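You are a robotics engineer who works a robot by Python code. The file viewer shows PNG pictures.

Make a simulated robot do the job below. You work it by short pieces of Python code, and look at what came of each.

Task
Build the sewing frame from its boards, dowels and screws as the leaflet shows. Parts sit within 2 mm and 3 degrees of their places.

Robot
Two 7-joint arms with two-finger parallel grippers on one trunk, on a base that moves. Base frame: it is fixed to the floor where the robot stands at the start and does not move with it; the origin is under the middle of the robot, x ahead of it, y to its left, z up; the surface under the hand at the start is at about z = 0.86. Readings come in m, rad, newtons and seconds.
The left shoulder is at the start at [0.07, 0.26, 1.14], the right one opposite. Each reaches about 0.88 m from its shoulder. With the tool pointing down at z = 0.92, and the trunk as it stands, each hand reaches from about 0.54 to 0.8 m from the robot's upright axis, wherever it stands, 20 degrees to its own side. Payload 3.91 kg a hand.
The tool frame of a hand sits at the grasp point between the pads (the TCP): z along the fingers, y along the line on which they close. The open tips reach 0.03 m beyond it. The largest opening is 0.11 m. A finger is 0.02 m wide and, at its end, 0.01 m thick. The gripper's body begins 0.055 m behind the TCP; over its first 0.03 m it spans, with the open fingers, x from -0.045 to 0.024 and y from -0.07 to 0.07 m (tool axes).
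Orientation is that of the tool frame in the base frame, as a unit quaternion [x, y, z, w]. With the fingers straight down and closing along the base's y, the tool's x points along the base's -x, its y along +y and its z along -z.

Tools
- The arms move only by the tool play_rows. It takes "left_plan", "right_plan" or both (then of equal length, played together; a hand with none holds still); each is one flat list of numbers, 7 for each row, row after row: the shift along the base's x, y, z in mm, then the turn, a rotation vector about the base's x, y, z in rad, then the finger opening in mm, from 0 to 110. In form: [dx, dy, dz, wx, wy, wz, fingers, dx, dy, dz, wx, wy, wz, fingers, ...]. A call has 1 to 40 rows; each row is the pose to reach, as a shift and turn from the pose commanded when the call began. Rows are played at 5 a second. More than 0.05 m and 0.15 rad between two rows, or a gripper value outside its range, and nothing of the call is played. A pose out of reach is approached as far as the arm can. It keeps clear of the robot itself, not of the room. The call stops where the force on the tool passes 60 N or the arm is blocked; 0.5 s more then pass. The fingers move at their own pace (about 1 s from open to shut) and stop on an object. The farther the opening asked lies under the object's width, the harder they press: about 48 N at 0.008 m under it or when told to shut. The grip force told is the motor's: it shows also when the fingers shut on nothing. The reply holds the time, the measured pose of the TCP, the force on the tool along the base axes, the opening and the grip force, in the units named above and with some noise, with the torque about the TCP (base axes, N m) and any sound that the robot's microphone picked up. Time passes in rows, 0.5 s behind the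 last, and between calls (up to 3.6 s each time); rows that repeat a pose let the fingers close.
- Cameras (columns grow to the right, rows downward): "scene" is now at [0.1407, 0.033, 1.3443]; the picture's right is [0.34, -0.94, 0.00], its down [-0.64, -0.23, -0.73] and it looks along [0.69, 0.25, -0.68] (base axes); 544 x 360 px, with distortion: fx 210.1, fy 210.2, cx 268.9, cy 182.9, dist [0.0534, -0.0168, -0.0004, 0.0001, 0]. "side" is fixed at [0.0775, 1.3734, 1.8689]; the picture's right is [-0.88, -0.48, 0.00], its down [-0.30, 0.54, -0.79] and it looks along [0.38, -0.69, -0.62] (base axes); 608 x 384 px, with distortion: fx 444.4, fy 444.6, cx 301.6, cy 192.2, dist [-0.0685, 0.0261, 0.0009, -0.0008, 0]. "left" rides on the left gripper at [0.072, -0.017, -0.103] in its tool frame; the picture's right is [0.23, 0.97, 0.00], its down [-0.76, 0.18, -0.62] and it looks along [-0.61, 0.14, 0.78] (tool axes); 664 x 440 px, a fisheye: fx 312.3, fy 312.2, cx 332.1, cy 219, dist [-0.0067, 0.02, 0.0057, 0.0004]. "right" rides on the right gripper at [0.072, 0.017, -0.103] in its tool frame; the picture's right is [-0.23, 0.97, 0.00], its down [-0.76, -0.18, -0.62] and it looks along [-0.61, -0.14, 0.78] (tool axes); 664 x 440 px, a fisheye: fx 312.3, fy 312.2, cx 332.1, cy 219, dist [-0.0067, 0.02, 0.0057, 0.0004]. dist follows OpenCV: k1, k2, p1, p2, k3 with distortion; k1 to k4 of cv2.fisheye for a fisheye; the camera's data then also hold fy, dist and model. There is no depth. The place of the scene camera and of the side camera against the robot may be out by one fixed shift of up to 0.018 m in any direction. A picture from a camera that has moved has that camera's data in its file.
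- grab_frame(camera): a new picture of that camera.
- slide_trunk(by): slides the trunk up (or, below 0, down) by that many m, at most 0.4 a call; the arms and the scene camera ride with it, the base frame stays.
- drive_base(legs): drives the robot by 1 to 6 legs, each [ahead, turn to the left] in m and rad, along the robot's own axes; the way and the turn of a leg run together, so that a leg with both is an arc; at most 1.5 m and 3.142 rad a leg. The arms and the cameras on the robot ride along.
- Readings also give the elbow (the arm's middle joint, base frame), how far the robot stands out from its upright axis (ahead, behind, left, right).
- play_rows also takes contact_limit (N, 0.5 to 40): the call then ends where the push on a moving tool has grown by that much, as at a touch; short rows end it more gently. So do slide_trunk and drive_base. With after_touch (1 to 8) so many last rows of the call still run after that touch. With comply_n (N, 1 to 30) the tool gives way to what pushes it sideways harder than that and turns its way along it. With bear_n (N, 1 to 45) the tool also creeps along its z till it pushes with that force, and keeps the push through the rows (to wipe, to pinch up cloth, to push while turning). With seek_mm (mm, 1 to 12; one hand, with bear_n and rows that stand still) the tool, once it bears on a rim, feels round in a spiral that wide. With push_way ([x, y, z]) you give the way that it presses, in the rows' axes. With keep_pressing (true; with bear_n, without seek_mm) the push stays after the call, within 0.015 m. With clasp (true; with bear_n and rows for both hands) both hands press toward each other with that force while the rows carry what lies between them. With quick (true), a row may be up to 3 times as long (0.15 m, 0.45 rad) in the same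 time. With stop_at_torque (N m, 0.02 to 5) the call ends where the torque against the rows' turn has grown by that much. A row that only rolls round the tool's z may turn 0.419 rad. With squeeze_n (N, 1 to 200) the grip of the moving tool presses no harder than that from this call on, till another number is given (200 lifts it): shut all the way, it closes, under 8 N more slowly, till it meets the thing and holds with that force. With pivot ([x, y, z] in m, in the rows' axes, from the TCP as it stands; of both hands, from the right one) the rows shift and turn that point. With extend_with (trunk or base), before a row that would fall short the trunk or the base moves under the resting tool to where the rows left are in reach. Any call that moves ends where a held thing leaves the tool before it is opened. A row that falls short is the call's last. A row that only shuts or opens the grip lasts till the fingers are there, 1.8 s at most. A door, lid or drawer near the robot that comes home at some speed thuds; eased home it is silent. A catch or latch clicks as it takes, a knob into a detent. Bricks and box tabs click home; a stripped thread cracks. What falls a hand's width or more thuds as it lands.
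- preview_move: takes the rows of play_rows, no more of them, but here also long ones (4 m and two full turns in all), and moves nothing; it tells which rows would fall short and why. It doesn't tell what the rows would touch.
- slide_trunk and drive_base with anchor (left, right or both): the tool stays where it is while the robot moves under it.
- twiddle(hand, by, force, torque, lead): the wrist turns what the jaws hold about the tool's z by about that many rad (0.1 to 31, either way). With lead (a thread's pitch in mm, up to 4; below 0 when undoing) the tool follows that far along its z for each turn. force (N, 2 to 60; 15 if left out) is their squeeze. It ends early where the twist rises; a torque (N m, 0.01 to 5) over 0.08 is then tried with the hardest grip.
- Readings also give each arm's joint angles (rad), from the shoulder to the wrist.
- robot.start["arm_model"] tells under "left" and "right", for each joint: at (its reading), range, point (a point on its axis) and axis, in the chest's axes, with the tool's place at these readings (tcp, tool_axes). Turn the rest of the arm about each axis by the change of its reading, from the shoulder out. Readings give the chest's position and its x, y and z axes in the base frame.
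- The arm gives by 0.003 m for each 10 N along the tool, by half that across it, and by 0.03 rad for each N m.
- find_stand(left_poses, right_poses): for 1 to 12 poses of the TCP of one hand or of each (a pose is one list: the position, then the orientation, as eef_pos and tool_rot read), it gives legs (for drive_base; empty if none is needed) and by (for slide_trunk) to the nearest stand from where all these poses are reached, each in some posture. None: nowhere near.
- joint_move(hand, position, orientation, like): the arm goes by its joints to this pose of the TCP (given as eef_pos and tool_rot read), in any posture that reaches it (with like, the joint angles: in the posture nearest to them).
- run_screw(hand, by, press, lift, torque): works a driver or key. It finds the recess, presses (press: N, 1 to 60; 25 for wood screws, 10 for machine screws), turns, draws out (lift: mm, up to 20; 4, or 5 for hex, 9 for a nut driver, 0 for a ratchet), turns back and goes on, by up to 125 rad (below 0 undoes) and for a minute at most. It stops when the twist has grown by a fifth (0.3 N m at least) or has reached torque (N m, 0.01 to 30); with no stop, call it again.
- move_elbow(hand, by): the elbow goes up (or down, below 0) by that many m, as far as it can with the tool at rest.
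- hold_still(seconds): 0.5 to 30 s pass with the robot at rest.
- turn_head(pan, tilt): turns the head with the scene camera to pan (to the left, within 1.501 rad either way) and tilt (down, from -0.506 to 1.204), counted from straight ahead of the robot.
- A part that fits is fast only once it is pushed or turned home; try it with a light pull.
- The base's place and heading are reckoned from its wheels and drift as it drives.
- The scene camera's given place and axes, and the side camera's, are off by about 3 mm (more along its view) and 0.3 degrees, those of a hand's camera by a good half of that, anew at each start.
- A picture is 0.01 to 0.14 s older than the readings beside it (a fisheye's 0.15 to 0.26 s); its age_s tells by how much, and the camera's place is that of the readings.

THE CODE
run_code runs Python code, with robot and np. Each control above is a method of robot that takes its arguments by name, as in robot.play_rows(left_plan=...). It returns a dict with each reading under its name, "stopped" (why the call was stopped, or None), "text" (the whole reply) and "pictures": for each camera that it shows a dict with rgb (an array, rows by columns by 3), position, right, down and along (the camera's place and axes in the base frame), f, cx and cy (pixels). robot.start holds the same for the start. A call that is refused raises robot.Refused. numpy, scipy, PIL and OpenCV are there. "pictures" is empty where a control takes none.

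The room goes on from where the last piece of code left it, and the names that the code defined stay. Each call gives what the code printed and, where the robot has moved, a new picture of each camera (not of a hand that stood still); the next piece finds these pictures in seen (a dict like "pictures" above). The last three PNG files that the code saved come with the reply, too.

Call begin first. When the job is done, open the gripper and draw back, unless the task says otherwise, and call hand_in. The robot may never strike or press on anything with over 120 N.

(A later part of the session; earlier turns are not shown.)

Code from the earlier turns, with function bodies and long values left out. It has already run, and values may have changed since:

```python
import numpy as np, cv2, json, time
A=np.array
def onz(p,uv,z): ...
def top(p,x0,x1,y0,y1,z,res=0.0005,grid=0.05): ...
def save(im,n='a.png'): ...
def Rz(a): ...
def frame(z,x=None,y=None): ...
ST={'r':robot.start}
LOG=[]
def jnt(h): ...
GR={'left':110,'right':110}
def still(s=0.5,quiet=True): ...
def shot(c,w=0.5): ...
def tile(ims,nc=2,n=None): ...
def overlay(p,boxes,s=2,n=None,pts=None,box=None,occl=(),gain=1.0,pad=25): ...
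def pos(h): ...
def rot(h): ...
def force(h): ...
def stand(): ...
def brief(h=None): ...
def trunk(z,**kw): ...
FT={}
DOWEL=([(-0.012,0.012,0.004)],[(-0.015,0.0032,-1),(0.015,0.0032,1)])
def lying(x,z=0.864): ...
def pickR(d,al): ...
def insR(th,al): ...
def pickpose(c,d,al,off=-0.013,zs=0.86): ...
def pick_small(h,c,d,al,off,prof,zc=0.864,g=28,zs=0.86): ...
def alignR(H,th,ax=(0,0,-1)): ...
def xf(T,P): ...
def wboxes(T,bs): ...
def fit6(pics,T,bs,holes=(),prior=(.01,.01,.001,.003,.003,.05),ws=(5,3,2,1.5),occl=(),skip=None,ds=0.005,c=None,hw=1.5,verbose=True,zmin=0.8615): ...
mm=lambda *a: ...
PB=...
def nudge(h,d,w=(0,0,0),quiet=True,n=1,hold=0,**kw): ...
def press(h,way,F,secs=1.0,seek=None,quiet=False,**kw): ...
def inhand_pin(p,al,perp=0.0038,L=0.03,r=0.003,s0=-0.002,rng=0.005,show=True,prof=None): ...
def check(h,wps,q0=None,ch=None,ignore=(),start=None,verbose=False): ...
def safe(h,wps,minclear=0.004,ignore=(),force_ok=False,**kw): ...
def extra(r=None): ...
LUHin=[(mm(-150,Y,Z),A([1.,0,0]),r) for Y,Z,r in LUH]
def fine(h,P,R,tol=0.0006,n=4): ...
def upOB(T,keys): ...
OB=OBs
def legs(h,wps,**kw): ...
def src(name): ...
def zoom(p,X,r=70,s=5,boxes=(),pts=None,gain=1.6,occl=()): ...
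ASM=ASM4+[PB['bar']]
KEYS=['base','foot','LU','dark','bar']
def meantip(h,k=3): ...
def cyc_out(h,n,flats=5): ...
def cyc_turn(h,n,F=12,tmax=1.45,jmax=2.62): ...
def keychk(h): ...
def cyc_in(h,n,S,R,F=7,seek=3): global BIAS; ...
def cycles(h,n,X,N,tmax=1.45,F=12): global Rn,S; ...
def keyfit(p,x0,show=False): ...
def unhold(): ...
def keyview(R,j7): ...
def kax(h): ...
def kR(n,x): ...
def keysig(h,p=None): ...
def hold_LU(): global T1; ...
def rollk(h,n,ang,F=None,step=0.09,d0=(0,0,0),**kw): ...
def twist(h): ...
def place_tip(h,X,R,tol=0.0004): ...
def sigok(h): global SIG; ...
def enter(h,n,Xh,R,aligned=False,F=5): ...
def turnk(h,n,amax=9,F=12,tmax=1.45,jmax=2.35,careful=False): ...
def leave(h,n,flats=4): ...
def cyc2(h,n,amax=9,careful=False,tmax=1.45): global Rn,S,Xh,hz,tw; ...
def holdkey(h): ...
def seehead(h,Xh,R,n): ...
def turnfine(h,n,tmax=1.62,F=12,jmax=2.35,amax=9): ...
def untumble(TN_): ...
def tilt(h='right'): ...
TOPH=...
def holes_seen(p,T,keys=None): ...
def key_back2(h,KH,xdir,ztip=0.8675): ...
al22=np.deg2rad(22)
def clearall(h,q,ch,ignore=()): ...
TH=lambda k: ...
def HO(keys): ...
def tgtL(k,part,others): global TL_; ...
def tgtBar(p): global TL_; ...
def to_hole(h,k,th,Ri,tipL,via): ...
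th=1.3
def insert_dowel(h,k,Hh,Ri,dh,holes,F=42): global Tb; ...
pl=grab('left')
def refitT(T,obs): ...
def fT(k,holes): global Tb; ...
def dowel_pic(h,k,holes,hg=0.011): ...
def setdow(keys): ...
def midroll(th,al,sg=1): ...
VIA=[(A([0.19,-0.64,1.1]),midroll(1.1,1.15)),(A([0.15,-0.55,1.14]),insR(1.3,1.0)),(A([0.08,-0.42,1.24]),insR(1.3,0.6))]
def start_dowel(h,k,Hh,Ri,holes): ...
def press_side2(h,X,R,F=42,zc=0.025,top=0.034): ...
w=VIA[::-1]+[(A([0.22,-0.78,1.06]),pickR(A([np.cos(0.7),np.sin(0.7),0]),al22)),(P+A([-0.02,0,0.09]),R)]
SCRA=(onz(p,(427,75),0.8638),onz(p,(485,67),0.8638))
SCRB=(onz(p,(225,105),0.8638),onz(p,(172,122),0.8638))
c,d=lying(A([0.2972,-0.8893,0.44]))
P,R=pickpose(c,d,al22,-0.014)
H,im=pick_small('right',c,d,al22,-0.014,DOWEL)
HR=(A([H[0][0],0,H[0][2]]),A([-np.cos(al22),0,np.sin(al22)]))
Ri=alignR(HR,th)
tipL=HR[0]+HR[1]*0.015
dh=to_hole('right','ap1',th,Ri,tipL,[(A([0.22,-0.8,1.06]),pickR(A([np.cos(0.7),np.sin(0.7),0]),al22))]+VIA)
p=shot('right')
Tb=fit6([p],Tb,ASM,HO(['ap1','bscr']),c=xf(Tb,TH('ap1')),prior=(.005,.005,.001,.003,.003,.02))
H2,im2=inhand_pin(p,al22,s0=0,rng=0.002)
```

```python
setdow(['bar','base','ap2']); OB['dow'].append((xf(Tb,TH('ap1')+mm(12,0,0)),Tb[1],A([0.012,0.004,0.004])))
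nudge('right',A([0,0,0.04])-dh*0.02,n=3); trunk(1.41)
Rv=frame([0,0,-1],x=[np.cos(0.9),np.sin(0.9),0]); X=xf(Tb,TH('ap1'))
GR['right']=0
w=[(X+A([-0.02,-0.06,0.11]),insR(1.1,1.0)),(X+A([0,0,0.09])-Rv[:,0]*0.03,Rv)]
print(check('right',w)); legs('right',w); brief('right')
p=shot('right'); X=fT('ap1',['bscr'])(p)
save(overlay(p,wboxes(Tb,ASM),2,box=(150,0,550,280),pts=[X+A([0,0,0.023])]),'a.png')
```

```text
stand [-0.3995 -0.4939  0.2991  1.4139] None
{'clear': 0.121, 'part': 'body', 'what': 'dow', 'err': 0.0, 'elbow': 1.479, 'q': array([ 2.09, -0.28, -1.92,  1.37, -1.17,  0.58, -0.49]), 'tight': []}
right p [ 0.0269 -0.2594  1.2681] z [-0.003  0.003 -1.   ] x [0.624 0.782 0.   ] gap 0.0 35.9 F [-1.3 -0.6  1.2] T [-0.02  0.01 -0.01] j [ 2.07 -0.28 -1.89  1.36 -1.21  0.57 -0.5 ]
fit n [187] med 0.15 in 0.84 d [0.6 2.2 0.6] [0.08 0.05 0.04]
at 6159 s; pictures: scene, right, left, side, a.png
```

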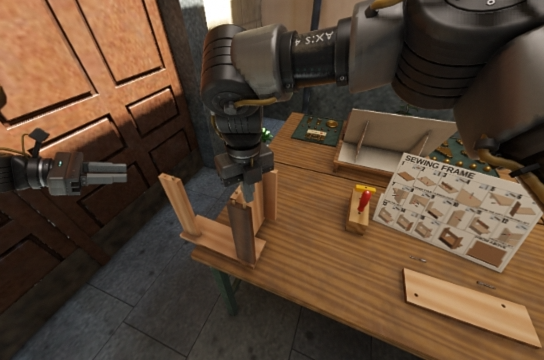

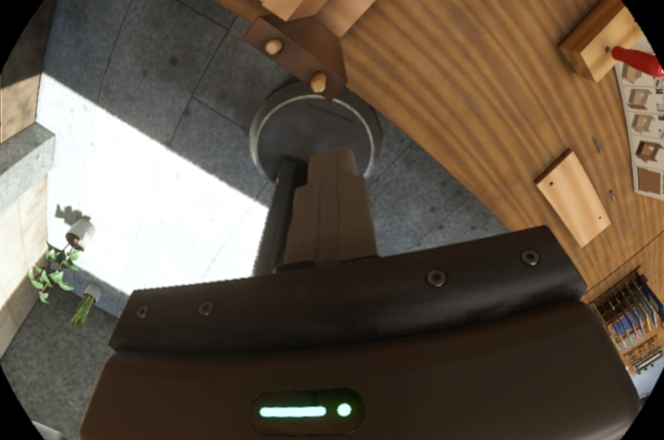

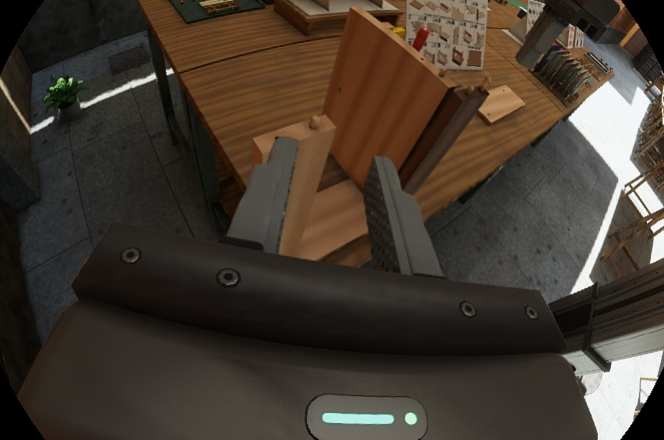

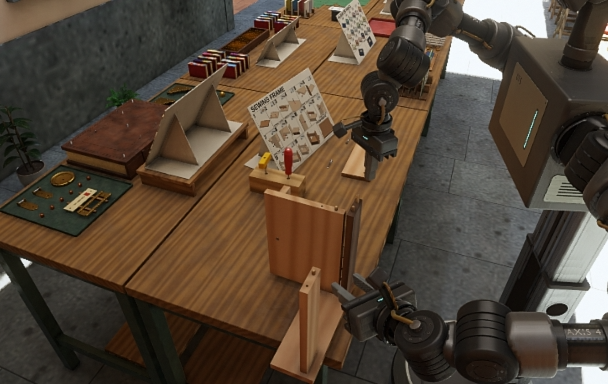

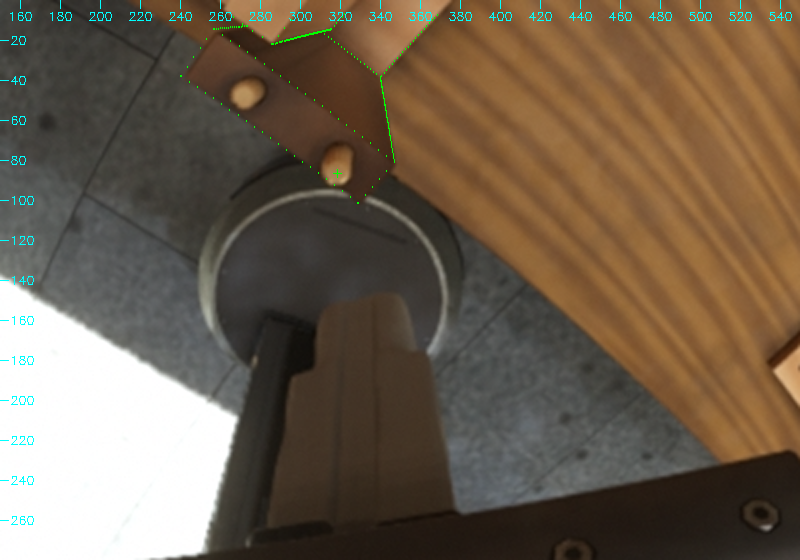

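```python
def press_tip2(h,X,R,F=44,top=0.032,stages=(15,25,33,40)):
    n=A([0,0,1.]); P=X+n*top-R@A([0,0,0.03]); hgt=lambda:(pos(h)+rot(h)@A([0,0,0.03])-X)@n
    safe(h,[(P+n*0.004,R)],quiet=True,step=0.015); fine(h,P,R,tol=0.0007,n=3)
    r=nudge(h,-n*(top-0.007),n=18,contact_limit=3); still(0.5); h0=hgt()
    if h0<0.0078: nudge(h,n*0.02,n=3); raise Exception('no dowel met')
    for Fi in tuple(stages)+(F,F):
        press(h,-n,Fi,secs=1.6,quiet=True); still(0.5); f=force(h)
        print('  %.0f N: %.1f'%(Fi,hgt()*1000),np.round(f,1),np.round((pos(h)-P)[:2]*1000,1)); fl=f*A([1,1,0])
        if np.linalg.norm(fl)>8 or hgt()<0.0065: break
        if np.linalg.norm(fl)>1.5: nudge(h,np.clip(fl*0.00015,-0.001,0.001))
    print('touch at %.1f, pressed to %.1f'%(h0*1000,hgt()*1000),ST['r']['stopped']); extra()
    for i in range(8):
        f=force(h)
        if f[2]<3: break
        nudge(h,n*min(0.005,f[2]*0.00028)+np.clip(f*A([1,1,0])*0.00015,-0.001,0.001),n=2); still(0.5)
    print('  unloaded at %.1f'%(hgt()*1000),np.round(force(h),1)); nudge(h,n*0.022,n=3)
press_tip2('right',X,Rv)
press_tip2('right',xf(Tb,TH('ap2')),Rv,top=0.022,stages=(30,40))
pl=shot('left'); Tb=fit6([pl],Tb,ASM,[],c=xf(Tb,TH('ap2')),prior=(.005,.005,.001,.003,.003,.02))
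save(zoom(pl,xf(Tb,TH('ap2')),r=40,s=10,pts=[xf(Tb,TH(k)+mm(j,0,0)) for k in ('ap1','ap2','base') for j in (0,10)]),'a.png')
```

```text
15 N: 20.4 [ 0.8 -1.2 13.1] [ 0.6 -0.6]
  25 N: 16.0 [-0.   1.  23.4] [-0.  -1.1]
  33 N: 12.2 [ 2.3 -2.8 32.6] [ 1.3 -2.3]
  40 N: 9.8 [ 1.4  4.1 39.3] [1. 0.]
  44 N: 8.9 [-2.1 -5.3 43.7] [-2.1 -4.4]
  44 N: 8.6 [-0.   0.5  7.3] [3.4 0.4]
touch at 21.7, pressed to 8.6 None
  unloaded at 9.1 [0.2 0.1 0.4]
Traceback (most recent call last):
  File "code441", line 18, in <module>
    press_tip2('right',xf(Tb,TH('ap2')),Rv,top=0.022,stages=(30,40))
    ~~~~~~~~~~^^^^^^^^^^^^^^^^^^^^^^^^^^^^^^^^^^^^^^^^^^^^^^^^^^^^^^
  File "code441", line 3, in press_tip2
    safe(h,[(P+n*0.004,R)],quiet=True,step=0.015); fine(h,P,R,tol=0.0007,n=3)
    ~~~~^^^^^^^^^^^^^^^^^^^^^^^^^^^^^^^^^^^^^^^^^
Exception: right hand would fall short: row 1 (row 1: the arm would meet the robot's body; short by 0.026 m and 0.017 rad; no clear posture reaches the last pose from here; it does with the base 0.1 m ahead and 0.0 to the left; it does with the tool turned by [0.14, 0.227, 0.0] rad about the base axes; with extend_with the robot looks for a place from which the rows are in reach)
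at 6184 s; hardest force stop 88 N; pictures: scene, right, side
```

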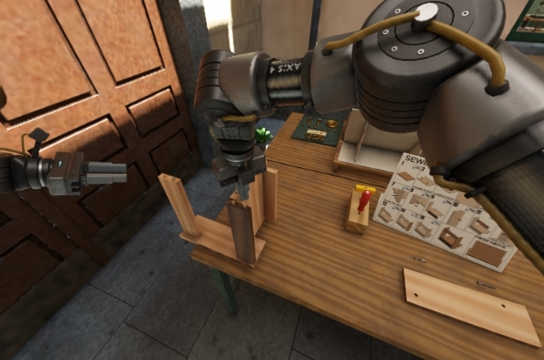

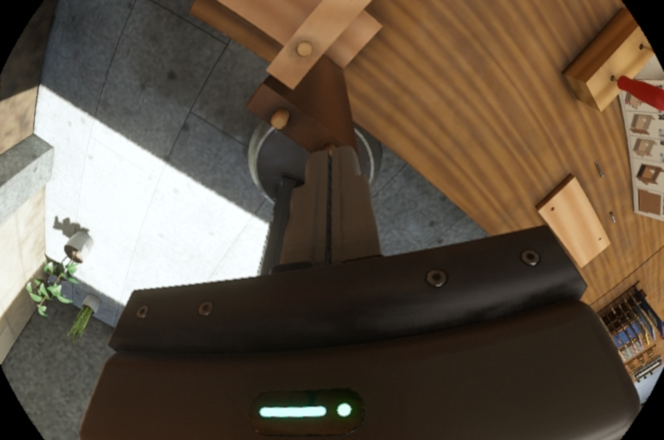

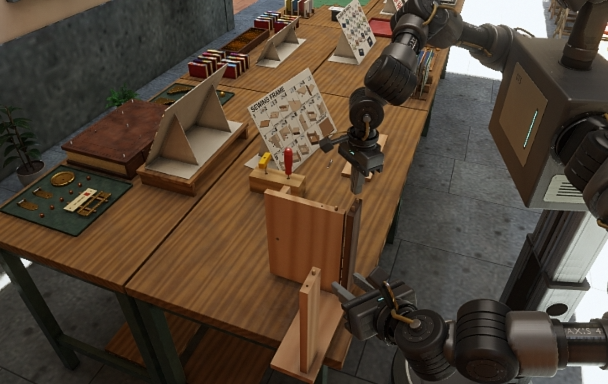

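```python
brief()
print(type(LOG),len(LOG))
for e in LOG[-14:]:
    t=e['text'] if isinstance(e,dict) else str(e)
    ls=[l for l in t.split('\n') if l.startswith(('time','right_force','right_eef','stops so','stopped','right_joint')) or 'stop' in l or 'leant' in l or 'sound' in l]
    print(' | '.join(l[:150] for l in ls))
pl=shot('left'); Tb=fit6([pl],Tb,ASM,[],c=xf(Tb,TH('ap2')),prior=(.005,.005,.001,.003,.003,.02))
save(zoom(pl,xf(Tb,TH('ap2')),r=40,s=10,pts=[xf(Tb,TH(k)+mm(j,0,0)) for k in ('ap1','ap2','base') for j in (0,10)]),'a.png')
```

```text
left p [-0.04    0.0921  1.259 ] z [ 0.709 -0.597 -0.375] x [ 0.286 -0.242  0.927] gap 0.034 0.0 F [-0.  -0.2  0.5] T [ 0.03  0.01 -0.03] j [ 1.75  1.5  -1.93  1.71 -0.34  0.71 -1.95]
right p [ 0.0481 -0.2319  1.2382] z [ 0.019  0.012 -1.   ] x [0.621 0.783 0.021] gap 0.0001 0.0 F [-0.4  1.2 -0.2] T [-0.03  0.    0.04] j [ 2.01 -0.36 -1.98  1.18 -1.18  0.57 -0.59]
<class 'list'> 3940
right_eef_pos: [0.2602, 0.542, 1.2211] | right_force: [2.4, -2.2, 34.0] | right_joint angles: [1.977, -0.372, -2.004, 1.182, -1.162, 0.553, -0.586] | stops so far: 1
right_eef_pos: [0.2602, 0.542, 1.2209] | right_force: [3.9, -3.4, 33.2] | right_joint angles: [1.977, -0.372, -2.004, 1.182, -1.162, 0.553, -0.586] | stops so far: 1
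right_eef_pos: [0.2603, 0.542, 1.2207] | right_force: [1.5, -2.0, 30.4] | right_joint angles: [1.977, -0.37, -2.004, 1.183, -1.161, 0.553, -0.585] | stops so far: 1
right_eef_pos: [0.2573, 0.5439, 1.2183] | right_force: [0.1, 1.3, 37.6] | right_joint angles: [1.97, -0.372, -2.002, 1.185, -1.155, 0.545, -0.581] | stops so far: 1
right_eef_pos: [0.2597, 0.5443, 1.2185] | right_force: [1.2, 5.2, 39.6] | right_joint angles: [1.97, -0.372, -2.004, 1.182, -1.155, 0.545, -0.583] | stops so far: 1
right_eef_pos: [0.2577, 0.5451, 1.2171] | right_force: [0.9, 3.1, 39.6] | right_joint angles: [1.97, -0.372, -2.004, 1.182, -1.154, 0.545, -0.583] | stops so far: 1
right_eef_pos: [0.257, 0.5409, 1.2174] | right_force: [-2.3, -5.5, 48.0] | right_joint angles: [1.967, -0.372, -2.004, 1.187, -1.157, 0.541, -0.579] | stops so far: 1
right_eef_pos: [0.257, 0.5397, 1.2176] | right_force: [-1.2, -3.4, 42.4] | right_joint angles: [1.969, -0.37, -2.004, 1.19, -1.157, 0.541, -0.581] | stops so far: 1
right_eef_pos: [0.2633, 0.544, 1.2172] | right_force: [0.8, -2.6, 7.1] | right_joint angles: [1.976, -0.372, -2.004, 1.185, -1.164, 0.55, -0.585] | stops so far: 2, the hardest at 88 N | stopped in row 1 (right hand): the force on the tool passed its limit at 88 N (the readings are from after the stop); the commanded pose is now the me
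right_eef_pos: [0.2638, 0.5449, 1.2165] | right_force: [-0.3, -1.6, 5.0] | right_joint angles: [1.972, -0.365, -1.997, 1.192, -1.157, 0.534, -0.579] | stops so far: 3, the hardest at 88 N | stopped in row 8 (right hand): the force on the tool passed its limit at 79 N (the readings are from after the stop); the commanded pose is now the me
right_eef_pos: [0.2621, 0.5449, 1.2173] | right_force: [1.0, 0.3, 5.0] | right_joint angles: [1.97, -0.365, -1.998, 1.19, -1.155, 0.531, -0.579] | stops so far: 3, the hardest at 88 N
right_eef_pos: [0.2633, 0.5456, 1.2178] | right_force: [-1.2, 0.2, 0.3] | right_joint angles: [1.972, -0.365, -1.998, 1.19, -1.157, 0.532, -0.579] | stops so far: 3, the hardest at 88 N
right_eef_pos: [0.2629, 0.5455, 1.2178] | right_force: [0.2, 0.4, -0.3] | right_joint angles: [1.972, -0.365, -1.998, 1.19, -1.157, 0.532, -0.579] | stops so far: 3, the hardest at 88 N
right_eef_pos: [0.2618, 0.5463, 1.2382] | right_force: [-0.5, 1.2, -0.2] | right_joint angles: [2.012, -0.363, -1.981, 1.183, -1.176, 0.571, -0.592] | stops so far: 3, the hardest at 88 N
fit n [424] med 0.22 in 0.94 d [-1.1 -1.4 -1.3] [ 0.05 -0.09 -0.07]
at 6185 s; pictures: scene, side, a.png
```

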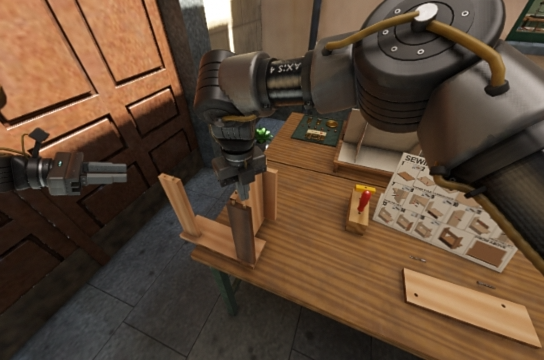

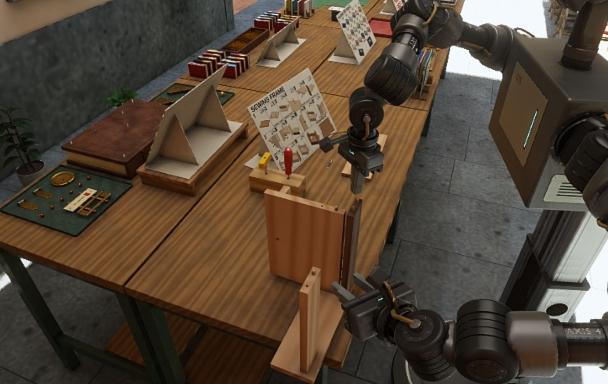

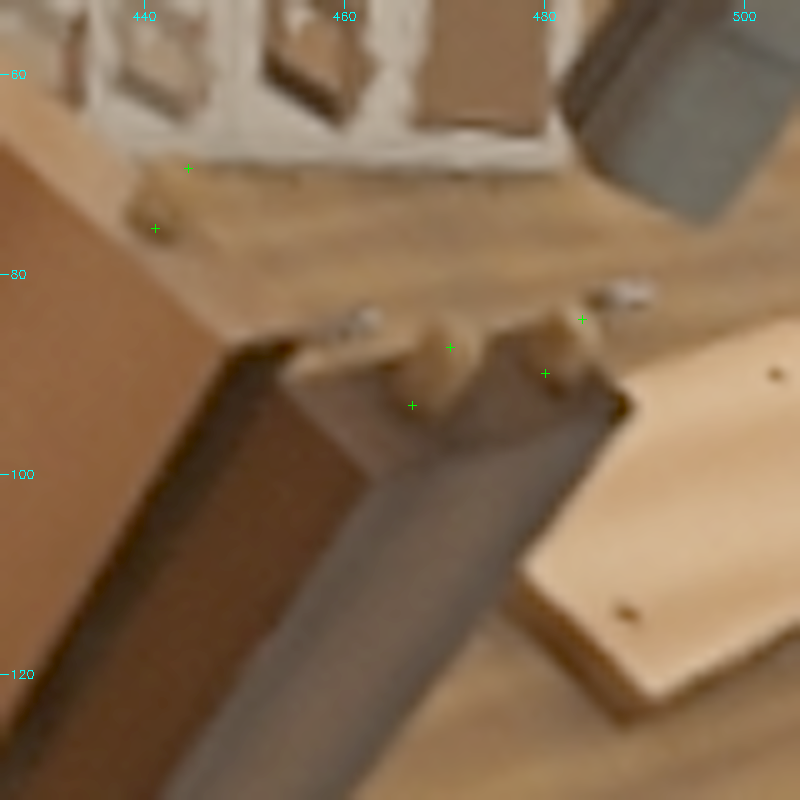

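```python
GR['right']=30
nudge('right',[0,0,0.03],n=2); safe('right',[(A([0.08,-0.42,1.29]),Rv),(A([0.1,-0.62,1.29]),Rz(-0.6)@Rv)])
setdow(['bar','base','ap2','ap1']); upOB(Tb,KEYS)
X=xf(Tb,TH('ap2')); RvL=frame([0,0,-1],x=[np.cos(-0.1),np.sin(-0.1),0]); GR['left']=0
w=[(A([-0.02,0.05,1.3]),insR(-0.4,1.0)),(A([0.0,-0.08,1.29]),RvL),(X+A([0,0,0.09])-RvL[:,0]*0.03,RvL)]
print(check('left',w+[(X+A([0,0,0.035]),RvL)])); legs('left',w); brief('left')
p=shot('left'); X=fT('ap2',['bscr'])(p)
save(overlay(p,wboxes(Tb,ASM),2,box=(150,0,550,280),pts=[X+A([0,0,0.0125])]),'a.png')
```

```text
right p [ 0.1009 -0.6183  1.2923] z [-0.002  0.002 -1.   ] x [ 0.954  0.298 -0.002] gap 0.0301 0.1 F [-0.3  0.4  0.3] T [0.   0.02 0.01] j [ 2.28  0.66 -2.08  2.15 -1.23  0.44 -0.15]
{'clear': 0.081, 'part': 'body', 'what': 'dow', 'err': 0.0, 'elbow': 1.416, 'q': array([ 1.9 ,  0.35, -1.87,  1.81, -1.33,  0.26, -0.53]), 'tight': [(5, 0.01)]}
left p [ 0.0137 -0.1984  1.2675] z [ 0.006 -0.003 -1.   ] x [ 0.995 -0.099  0.006] gap 0.0002 36.7 F [-0.6 -0.2 -0.8] T [0.   0.   0.03] j [ 2.12  0.39 -1.98  1.95 -1.21  0.4  -0.44]
fit n [382] med 0.14 in 0.92 d [-0.5 -0.1 -0.2] [-0.08 -0.11  0.09]
at 6195 s; pictures: scene, right, left, side, a.png
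```

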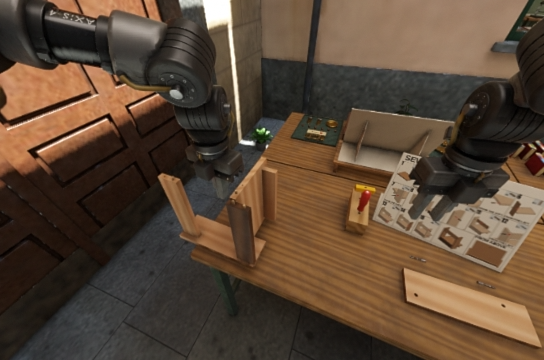

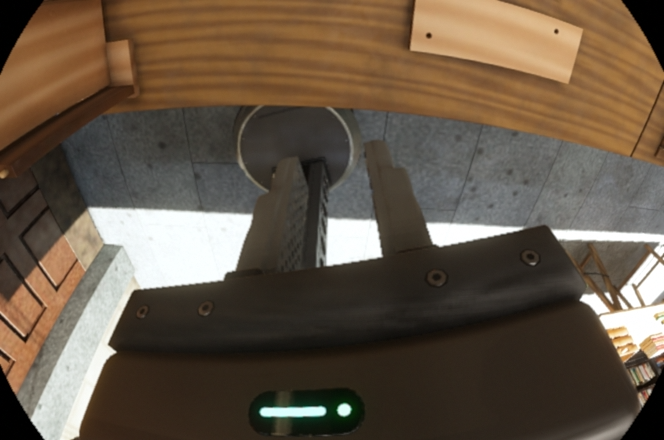

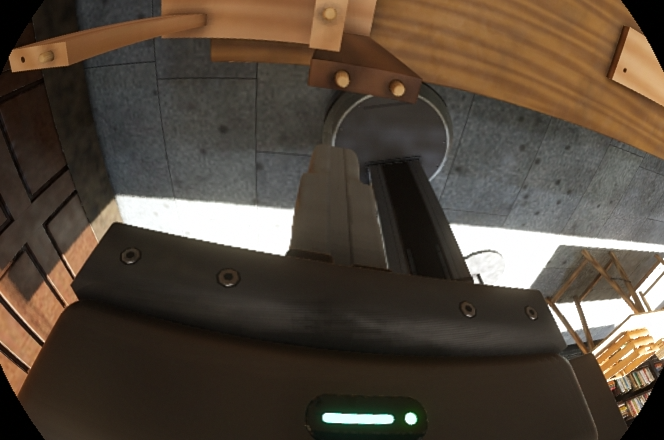

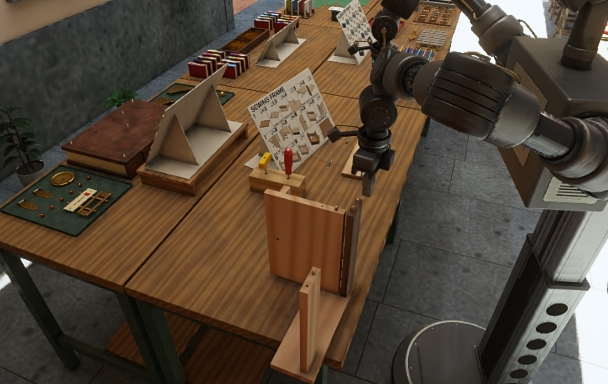

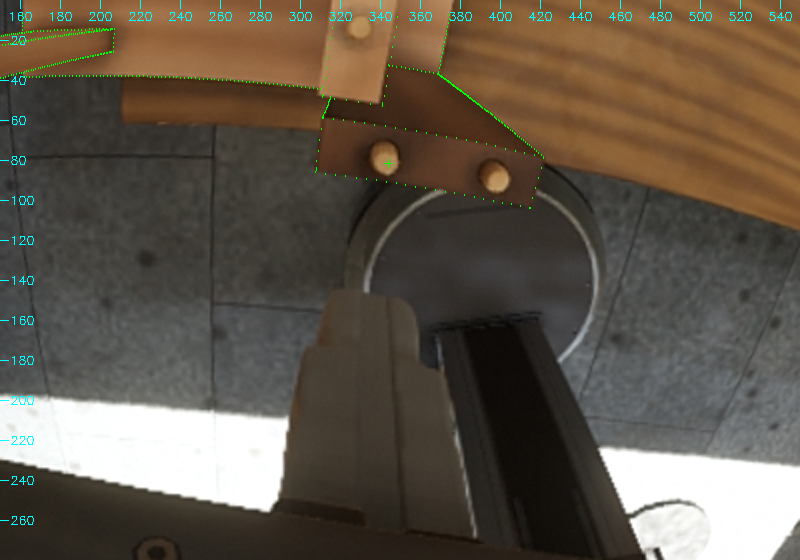

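```python
def touchz(h,X,R,top=0.02,low=0.005):
    n=A([0,0,1.]); P=X+n*top-R@A([0,0,0.03])
    safe(h,[(P+n*0.003,R)],quiet=True,step=0.015); fine(h,P,R,tol=0.0008,n=2)
    r=nudge(h,-n*(top-low),n=int((top-low)/0.001),contact_limit=2.5); z=[]
    for i in range(3): still(0.5); z.append((pos(h)+rot(h)@A([0,0,0.03])-X)[2])
    return np.mean(z),bool(r['stopped'])
def upforce(h,n=A([0,0,1.])):
    for i in range(8):
        f=force(h)@n
        if f<3: break
        nudge(h,n*min(0.005,f*0.00028),n=3); still(0.5)
z0=touchz('left',X,RvL); print(z0,np.round(jnt('left'),2))
press('left',[0,0,-1],30,secs=1.6); press('left',[0,0,-1],41,secs=2.4); still(0.5); print(np.round(force('left'),1),(pos('left')+rot('left')@A([0,0,0.03])-X)[2])
upforce('left'); nudge('left',[0,0,0.012],n=2)
for k in ('ap2','ap1','base'):
    print(k,touchz('left',xf(Tb,TH(k)),RvL)); nudge('left',[0,0,0.012],n=2)
print('bare edge',touchz('left',xf(Tb,mm(150,120,61)),RvL,0.012,-0.005)); nudge('left',[0,0,0.04],n=3)
```

```text
(np.float64(0.012704278029307625), True) [ 2.01  0.33 -2.02  1.83 -1.18  0.33 -0.5 ]
press moved [ 0.1 -1.6  1. ] F [-1.2  1.1 24.3] T [ 0.13 -0.02  0.08] None
press moved [ 1.8 -4.6 -3.8] F [-0.4 -0.4 38.3] T [ 0.2  -0.07 -0.08] None
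[ 2.8 -7.2 40.4] 0.00990697768915072
ap2 (np.float64(0.010771184683254997), True)
ap1 (np.float64(0.011015630782961638), True)
base (np.float64(0.011455630592790866), True)
bare edge (np.float64(0.00026238804043295555), True)
at 6246 s; hardest force stop 113 N; pictures: scene, left, side
```

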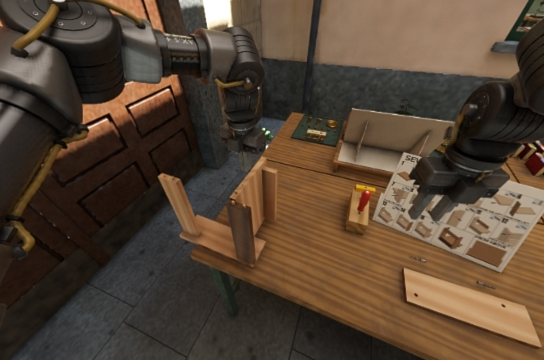

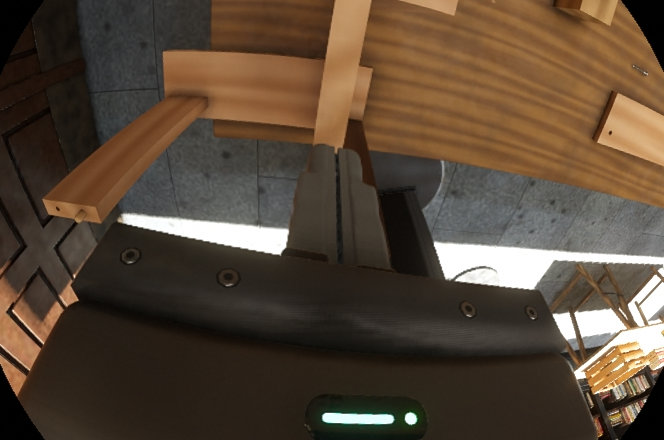

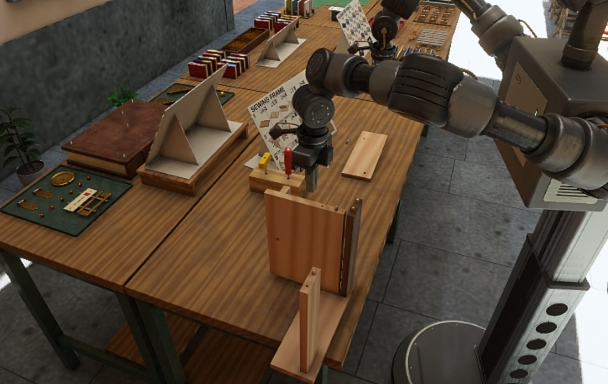

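```python
import re
def showlog(k0,h='left',k1=None):
    for i,e in list(enumerate(LOG))[k0:k1]:
        t=e['text'] if isinstance(e,dict) else str(e)
        g=lambda k:(re.search(k+r': (.*)',t) or [0,''])[1]
        st=[l for l in t.split('\n') if l.startswith('stopped') or 'sound' in l or 'thud' in l or 'click' in l]
        print(i,g('time'),g(h+'_eef_pos'),g(h+'_force'),g(h+'_wrist_torque'),g(h+'_finger_gap'),g(h+'_grasp_force'),g('stops so far'),[s[:330] for s in st])
k=[i for i,e in enumerate(LOG) if '113 N' in (e['text'] if isinstance(e,dict) else str(e))][0]
showlog(k-7,'left',k+4)
k1=[i for i,e in enumerate(LOG) if 'stops so far: 1' in (e['text'] if isinstance(e,dict) else str(e))][0]
print(); showlog(k1,'right',k1+1)
print(LOG[k]['text'] if isinstance(LOG[k],dict) else LOG[k])
```

```text
3954  [0.2549, 0.5736, 1.2208] [-3.2, -0.1, 27.7] [0.13, -0.01, 0.08] 0.0002 37.0 3, the hardest at 88 N []
3955  [0.2571, 0.5692, 1.217] [2.7, -6.3, 42.0] [0.2, -0.05, -0.08] 0.0002 37.0 3, the hardest at 88 N []
3956  [0.2573, 0.5692, 1.217] [3.0, -6.6, 40.4] [0.16, 0.0, -0.1] 0.0002 36.7 3, the hardest at 88 N []
3957  [0.2576, 0.5693, 1.217] [1.7, -7.6, 38.3] [0.15, 0.01, -0.04] 0.0002 36.8 3, the hardest at 88 N []
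3958  [0.2574, 0.5694, 1.2171] [3.2, -7.4, 23.5] [-0.02, 0.0, -0.05] 0.0002 36.8 3, the hardest at 88 N []
3959  [0.2576, 0.5696, 1.2171] [2.8, -8.2, 22.4] [-0.09, -0.02, -0.04] 0.0002 36.4 3, the hardest at 88 N []
3960  [0.2562, 0.571, 1.2168] [2.6, -4.0, 25.1] [0.04, -0.04, -0.06] 0.0002 36.7 3, the hardest at 88 N []
3961  [0.2576, 0.5753, 1.2168] [0.2, 1.6, 2.2] [0.07, 0.01, -0.02] 0.0002 0.1 4, the hardest at 113 N ['stopped in row 2 (left hand): the force on the tool passed its limit at 113 N (the readings are from after the stop); the commanded pose is now the measured one']
3962  [0.2572, 0.5735, 1.2171] [0.7, 0.3, 1.5] [-0.02, -0.03, 0.02] 0.0002 0.1 4, the hardest at 113 N []
3963  [0.256, 0.5735, 1.2278] [0.4, 0.7, 1.1] [-0.01, -0.02, 0.04] 0.0002 0.1 4, the hardest at 113 N []
3964  [0.2561, 0.5778, 1.2306] [0.1, -0.2, 0.4] [0.02, 0.04, 0.0] 0.0002 0.1 4, the hardest at 113 N []

271  [0.5504, 0.6633, 0.9048] [-0.3, 0.5, -1.1] [-0.01, 0.02, -0.02] 0.0501 0.0 1 ['stopped in row 2 (right hand): the arm was blocked (forearm on something outside); the commanded pose is now the measured one']
t: 6211.7
left_eef_pos: [0.2576, 0.5753, 1.2168]
left_tool_rot: [1.0, -0.007, 0.002, -0.003]
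left_force: [0.2, 1.6, 2.2]
left_wrist_torque: [0.07, 0.01, -0.02]
left_finger_gap: 0.0002
left_grasp_force: 0.1
left_joint angles: [2.004, 0.321, -2.012, 1.826, -1.187, 0.318, -0.496]
left_elbow: [0.0854, 0.7272, 1.5551]
right_eef_pos: [0.349, 0.166, 1.2922]
right_tool_rot: [0.981, 0.192, -0.001, -0.002]
right_force: [-0.1, 0.5, -0.5]
right_wrist_torque: [-0.03, 0.04, -0.02]
right_finger_gap: 0.0301
right_grasp_force: 0.2
right_joint angles: [2.286, 0.658, -2.08, 2.15, -1.23, 0.44, -0.148]
right_elbow: [0.3103, -0.0725, 1.6056]
left joints allow a turn about the tool's z of: [2.618, -3.491]
trunk travel left (down, up): [-0.923, 0.017]
robot x, y, heading: [-0.1596, 0.2438, 0.386]
stands out: [0.611, 0.284, 0.424, 0.547]
chest position: [-0.1624, 0.2461, 1.4123]
chest axes: [[0.9268, 0.3757, -0.0008], [-0.3757, 0.9268, -0.0004], [0.0006, 0.0006, 1.0]]
head pan, tilt: [0.099, 0.752]
stops so far: 4, the hardest at 113 N
stopped in row 2 (left hand): the force on the tool passed its limit at 113 N (the readings are from after the stop); the commanded pose is now the measured one
at 6246 s; pictures: none, as the robot has not moved
```

```python
for n in ['drag','pick_flat','put_down','locate','align_part','gapL','inhandfit','harder','relfit','relfit2','twoview','keep','nudge2','fingerboxes','dT']:
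    try: src(n)
    except Exception as e: print(n,'?')
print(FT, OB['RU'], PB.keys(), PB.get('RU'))
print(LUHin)
```

```text
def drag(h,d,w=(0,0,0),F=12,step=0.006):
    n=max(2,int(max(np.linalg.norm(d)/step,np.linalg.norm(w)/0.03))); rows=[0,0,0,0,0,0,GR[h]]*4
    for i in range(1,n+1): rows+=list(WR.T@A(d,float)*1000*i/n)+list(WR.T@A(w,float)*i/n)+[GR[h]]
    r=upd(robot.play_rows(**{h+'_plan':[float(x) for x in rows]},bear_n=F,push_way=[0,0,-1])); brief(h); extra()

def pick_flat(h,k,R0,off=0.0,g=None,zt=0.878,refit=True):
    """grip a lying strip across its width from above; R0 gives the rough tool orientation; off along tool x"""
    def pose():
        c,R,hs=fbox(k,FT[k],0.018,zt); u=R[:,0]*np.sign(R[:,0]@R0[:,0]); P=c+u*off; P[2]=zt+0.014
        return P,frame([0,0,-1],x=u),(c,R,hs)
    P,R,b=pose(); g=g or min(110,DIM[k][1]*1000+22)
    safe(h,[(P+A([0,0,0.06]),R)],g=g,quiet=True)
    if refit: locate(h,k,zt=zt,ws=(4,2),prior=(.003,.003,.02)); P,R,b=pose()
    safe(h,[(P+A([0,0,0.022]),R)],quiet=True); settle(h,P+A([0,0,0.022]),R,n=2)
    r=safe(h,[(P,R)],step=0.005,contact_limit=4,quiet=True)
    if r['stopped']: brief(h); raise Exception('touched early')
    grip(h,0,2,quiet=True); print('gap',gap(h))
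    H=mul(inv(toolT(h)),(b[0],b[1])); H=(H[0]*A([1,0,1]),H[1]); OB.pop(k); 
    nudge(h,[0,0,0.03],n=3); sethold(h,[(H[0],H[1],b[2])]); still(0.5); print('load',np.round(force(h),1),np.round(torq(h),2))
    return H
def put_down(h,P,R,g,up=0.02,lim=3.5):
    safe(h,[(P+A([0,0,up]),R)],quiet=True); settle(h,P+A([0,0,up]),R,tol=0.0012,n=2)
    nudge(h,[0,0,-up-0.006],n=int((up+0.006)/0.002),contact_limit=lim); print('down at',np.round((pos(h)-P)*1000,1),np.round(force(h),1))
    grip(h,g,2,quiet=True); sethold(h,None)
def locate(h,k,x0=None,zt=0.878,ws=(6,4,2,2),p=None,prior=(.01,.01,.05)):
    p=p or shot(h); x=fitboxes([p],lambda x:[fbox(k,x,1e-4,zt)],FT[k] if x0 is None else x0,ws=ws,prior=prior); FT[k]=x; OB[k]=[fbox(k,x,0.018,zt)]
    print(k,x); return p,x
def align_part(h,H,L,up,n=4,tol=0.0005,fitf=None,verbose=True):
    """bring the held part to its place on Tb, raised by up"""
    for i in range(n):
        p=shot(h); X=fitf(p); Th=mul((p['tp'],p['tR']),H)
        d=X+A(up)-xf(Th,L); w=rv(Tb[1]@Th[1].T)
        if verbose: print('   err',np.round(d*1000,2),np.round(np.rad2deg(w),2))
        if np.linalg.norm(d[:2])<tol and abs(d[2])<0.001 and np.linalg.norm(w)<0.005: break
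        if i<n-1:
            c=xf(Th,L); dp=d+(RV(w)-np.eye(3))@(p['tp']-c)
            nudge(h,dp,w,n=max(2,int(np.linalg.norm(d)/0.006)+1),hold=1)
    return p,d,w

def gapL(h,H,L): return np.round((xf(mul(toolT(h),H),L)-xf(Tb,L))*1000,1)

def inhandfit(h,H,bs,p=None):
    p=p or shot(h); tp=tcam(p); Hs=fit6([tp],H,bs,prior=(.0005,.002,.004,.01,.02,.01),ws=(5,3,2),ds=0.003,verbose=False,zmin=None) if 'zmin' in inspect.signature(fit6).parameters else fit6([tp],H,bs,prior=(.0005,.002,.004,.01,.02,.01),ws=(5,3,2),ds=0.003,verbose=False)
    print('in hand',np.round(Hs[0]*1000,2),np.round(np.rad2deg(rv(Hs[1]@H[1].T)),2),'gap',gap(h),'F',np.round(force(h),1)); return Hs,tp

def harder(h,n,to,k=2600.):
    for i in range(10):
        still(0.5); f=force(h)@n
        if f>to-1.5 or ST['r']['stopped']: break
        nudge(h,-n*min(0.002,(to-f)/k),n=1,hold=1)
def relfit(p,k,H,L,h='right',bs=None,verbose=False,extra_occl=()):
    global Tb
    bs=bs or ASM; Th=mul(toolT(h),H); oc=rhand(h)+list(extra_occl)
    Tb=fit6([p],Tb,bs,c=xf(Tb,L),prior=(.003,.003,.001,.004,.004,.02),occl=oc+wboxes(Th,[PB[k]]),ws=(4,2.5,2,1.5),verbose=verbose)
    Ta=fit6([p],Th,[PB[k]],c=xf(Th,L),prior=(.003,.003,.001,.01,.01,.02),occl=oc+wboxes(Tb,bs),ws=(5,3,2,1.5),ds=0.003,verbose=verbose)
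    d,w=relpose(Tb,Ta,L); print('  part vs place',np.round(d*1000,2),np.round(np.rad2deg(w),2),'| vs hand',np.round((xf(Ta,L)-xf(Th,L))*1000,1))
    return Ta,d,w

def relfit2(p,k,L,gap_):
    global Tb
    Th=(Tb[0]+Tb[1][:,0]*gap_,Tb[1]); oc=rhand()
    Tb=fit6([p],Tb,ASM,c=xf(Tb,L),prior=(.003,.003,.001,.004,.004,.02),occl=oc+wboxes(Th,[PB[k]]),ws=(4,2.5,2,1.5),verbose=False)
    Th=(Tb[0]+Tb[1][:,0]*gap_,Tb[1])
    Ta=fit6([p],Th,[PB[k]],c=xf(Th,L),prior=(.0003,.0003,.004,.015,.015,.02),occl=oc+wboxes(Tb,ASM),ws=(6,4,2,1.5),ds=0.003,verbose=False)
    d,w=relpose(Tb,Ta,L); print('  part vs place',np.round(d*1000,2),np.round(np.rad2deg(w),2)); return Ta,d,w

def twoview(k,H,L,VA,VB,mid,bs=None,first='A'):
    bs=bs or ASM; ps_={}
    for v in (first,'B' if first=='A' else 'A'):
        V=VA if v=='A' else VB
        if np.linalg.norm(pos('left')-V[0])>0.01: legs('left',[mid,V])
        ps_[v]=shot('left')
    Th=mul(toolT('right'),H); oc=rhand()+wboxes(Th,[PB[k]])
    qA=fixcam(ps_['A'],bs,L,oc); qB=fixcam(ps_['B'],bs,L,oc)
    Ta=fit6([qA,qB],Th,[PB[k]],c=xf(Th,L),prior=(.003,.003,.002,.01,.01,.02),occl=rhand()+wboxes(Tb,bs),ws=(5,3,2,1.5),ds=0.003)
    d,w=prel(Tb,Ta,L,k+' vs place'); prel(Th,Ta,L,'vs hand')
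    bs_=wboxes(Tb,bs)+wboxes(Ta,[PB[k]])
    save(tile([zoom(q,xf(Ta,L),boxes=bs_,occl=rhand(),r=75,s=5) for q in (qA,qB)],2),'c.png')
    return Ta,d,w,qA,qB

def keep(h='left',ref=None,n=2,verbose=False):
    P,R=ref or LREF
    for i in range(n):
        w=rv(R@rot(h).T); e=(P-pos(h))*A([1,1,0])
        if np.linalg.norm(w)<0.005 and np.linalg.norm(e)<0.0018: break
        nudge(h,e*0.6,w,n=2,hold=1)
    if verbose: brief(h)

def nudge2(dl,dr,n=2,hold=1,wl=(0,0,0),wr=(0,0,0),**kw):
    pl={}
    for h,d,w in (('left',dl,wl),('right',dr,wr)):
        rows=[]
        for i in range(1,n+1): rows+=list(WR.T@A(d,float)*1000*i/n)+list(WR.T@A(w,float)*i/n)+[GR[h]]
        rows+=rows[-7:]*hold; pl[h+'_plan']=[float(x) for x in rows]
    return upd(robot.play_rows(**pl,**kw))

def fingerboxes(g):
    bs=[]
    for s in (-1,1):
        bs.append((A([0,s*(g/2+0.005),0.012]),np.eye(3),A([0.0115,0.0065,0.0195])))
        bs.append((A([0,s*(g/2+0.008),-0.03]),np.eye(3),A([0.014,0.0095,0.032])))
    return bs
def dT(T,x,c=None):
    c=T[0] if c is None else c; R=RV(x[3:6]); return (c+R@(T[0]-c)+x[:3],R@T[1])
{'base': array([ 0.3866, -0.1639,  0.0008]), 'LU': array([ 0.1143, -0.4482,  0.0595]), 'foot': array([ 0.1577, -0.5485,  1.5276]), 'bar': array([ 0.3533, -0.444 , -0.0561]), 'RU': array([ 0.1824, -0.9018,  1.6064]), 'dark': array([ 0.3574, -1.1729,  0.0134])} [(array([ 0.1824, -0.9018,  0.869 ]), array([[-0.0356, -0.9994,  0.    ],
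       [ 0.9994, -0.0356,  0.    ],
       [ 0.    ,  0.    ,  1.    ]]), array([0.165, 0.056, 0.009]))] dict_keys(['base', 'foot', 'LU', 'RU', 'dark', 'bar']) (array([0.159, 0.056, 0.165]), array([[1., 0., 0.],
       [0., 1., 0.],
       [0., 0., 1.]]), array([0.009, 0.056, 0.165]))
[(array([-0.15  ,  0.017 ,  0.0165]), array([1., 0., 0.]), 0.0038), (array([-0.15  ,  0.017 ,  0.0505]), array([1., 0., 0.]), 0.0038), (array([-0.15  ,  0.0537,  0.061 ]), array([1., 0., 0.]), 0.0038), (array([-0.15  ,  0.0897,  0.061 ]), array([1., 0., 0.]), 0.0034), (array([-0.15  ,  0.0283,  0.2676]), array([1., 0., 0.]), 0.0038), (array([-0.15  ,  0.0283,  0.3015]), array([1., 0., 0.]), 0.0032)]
at 6246 s; pictures: none, as the robot has not moved
```

```python
import time
for n in ['drag','pick_flat','put_down','levelR','align_part','locate','inhandfit','goto','safe','legs','check','best','top']:
    src(n); print()
print(stand(), pos('left'), pos('right'))
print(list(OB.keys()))
```

```text
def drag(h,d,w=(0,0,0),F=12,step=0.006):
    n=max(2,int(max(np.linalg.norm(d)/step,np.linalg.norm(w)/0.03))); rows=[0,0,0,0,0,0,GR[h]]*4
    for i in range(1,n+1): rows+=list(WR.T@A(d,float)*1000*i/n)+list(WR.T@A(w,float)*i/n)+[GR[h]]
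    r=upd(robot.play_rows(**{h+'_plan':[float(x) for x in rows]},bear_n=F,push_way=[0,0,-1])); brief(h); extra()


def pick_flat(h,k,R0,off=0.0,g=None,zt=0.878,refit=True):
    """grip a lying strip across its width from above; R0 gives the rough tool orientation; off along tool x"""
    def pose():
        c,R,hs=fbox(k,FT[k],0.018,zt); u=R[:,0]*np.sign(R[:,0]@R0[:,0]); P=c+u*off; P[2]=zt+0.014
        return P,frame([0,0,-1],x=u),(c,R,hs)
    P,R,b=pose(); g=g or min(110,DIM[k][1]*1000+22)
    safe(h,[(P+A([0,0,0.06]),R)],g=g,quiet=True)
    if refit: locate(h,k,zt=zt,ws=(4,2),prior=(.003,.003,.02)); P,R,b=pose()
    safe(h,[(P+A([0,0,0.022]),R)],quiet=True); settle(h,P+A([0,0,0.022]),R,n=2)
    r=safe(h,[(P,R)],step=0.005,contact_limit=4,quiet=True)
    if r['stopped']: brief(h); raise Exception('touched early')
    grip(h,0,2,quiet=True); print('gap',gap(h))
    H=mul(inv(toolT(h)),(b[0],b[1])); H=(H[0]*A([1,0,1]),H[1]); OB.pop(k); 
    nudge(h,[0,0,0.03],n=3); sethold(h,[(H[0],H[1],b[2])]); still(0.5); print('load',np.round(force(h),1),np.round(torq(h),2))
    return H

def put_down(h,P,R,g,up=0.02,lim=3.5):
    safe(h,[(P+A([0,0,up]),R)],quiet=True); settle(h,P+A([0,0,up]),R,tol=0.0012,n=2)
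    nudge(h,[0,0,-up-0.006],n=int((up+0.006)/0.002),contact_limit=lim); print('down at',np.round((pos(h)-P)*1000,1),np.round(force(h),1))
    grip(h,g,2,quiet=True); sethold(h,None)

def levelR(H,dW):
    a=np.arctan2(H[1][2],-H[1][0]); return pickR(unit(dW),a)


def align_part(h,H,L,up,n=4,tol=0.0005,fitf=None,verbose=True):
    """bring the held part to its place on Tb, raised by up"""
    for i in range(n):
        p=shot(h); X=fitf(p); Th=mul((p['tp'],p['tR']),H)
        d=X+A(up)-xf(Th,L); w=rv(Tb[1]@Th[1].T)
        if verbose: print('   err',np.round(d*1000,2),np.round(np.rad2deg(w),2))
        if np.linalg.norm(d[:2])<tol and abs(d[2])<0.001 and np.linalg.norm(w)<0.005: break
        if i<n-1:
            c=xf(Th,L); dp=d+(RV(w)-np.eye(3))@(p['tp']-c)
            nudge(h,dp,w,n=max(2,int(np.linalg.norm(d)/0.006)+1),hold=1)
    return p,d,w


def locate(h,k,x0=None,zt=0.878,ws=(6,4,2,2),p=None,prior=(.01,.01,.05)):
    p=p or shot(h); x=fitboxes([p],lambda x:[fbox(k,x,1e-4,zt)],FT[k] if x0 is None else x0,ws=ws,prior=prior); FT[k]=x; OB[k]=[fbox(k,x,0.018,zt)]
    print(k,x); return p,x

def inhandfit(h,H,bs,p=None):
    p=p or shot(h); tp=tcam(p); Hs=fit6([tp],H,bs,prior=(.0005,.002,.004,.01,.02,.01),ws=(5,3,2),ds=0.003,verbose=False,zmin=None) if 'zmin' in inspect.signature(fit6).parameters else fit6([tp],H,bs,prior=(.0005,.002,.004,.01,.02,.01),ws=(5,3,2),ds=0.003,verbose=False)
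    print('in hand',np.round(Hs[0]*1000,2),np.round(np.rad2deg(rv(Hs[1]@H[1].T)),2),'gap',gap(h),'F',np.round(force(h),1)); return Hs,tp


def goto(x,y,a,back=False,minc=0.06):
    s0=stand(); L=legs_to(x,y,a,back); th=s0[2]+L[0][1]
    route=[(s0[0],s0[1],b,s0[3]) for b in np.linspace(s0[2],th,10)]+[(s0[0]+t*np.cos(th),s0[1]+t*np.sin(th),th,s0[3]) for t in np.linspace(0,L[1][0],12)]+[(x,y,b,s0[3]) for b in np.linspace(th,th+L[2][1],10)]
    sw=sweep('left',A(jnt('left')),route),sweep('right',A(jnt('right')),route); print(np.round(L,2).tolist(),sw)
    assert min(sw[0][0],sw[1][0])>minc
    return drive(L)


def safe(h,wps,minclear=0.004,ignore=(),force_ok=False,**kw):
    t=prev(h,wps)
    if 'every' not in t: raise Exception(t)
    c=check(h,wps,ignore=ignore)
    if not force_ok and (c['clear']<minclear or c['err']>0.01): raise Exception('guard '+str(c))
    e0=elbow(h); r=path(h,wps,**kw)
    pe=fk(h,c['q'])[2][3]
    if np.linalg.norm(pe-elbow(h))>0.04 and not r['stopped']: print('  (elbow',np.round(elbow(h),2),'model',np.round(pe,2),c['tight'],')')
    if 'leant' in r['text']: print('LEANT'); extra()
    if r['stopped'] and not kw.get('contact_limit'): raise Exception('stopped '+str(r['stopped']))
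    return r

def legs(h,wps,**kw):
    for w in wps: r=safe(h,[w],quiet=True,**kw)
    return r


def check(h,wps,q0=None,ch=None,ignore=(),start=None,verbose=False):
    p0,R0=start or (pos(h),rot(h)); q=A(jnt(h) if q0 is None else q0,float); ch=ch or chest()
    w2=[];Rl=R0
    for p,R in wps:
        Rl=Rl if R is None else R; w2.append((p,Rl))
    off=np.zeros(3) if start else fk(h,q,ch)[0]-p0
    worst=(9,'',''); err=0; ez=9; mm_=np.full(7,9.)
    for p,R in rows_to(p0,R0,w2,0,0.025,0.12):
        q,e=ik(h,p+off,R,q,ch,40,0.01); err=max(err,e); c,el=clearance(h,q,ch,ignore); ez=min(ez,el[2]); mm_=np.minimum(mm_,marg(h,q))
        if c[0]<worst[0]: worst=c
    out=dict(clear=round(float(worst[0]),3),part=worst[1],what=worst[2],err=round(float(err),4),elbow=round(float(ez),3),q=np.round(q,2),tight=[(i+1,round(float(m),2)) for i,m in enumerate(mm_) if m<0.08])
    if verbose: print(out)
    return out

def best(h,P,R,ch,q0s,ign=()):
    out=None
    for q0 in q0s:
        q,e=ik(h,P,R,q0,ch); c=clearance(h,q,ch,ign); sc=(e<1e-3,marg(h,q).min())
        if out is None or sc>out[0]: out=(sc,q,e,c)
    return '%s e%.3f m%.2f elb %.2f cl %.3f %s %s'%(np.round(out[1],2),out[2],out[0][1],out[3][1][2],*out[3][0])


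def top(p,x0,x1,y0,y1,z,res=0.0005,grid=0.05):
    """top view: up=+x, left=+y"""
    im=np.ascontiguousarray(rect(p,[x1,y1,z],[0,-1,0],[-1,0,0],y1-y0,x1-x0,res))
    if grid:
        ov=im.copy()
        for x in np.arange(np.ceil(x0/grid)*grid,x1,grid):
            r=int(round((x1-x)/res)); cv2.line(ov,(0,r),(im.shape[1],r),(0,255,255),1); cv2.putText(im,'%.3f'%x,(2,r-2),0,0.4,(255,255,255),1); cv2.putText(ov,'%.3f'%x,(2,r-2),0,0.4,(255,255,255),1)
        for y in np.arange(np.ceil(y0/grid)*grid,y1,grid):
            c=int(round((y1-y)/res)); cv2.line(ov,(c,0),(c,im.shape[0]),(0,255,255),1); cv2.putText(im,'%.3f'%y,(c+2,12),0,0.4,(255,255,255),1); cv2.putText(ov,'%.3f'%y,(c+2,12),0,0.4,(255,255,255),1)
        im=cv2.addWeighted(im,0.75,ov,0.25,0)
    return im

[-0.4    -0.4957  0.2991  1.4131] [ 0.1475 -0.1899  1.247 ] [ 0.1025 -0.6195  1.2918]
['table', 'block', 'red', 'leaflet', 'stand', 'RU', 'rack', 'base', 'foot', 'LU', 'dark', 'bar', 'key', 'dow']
at 6246 s; pictures: none, as the robot has not moved
```

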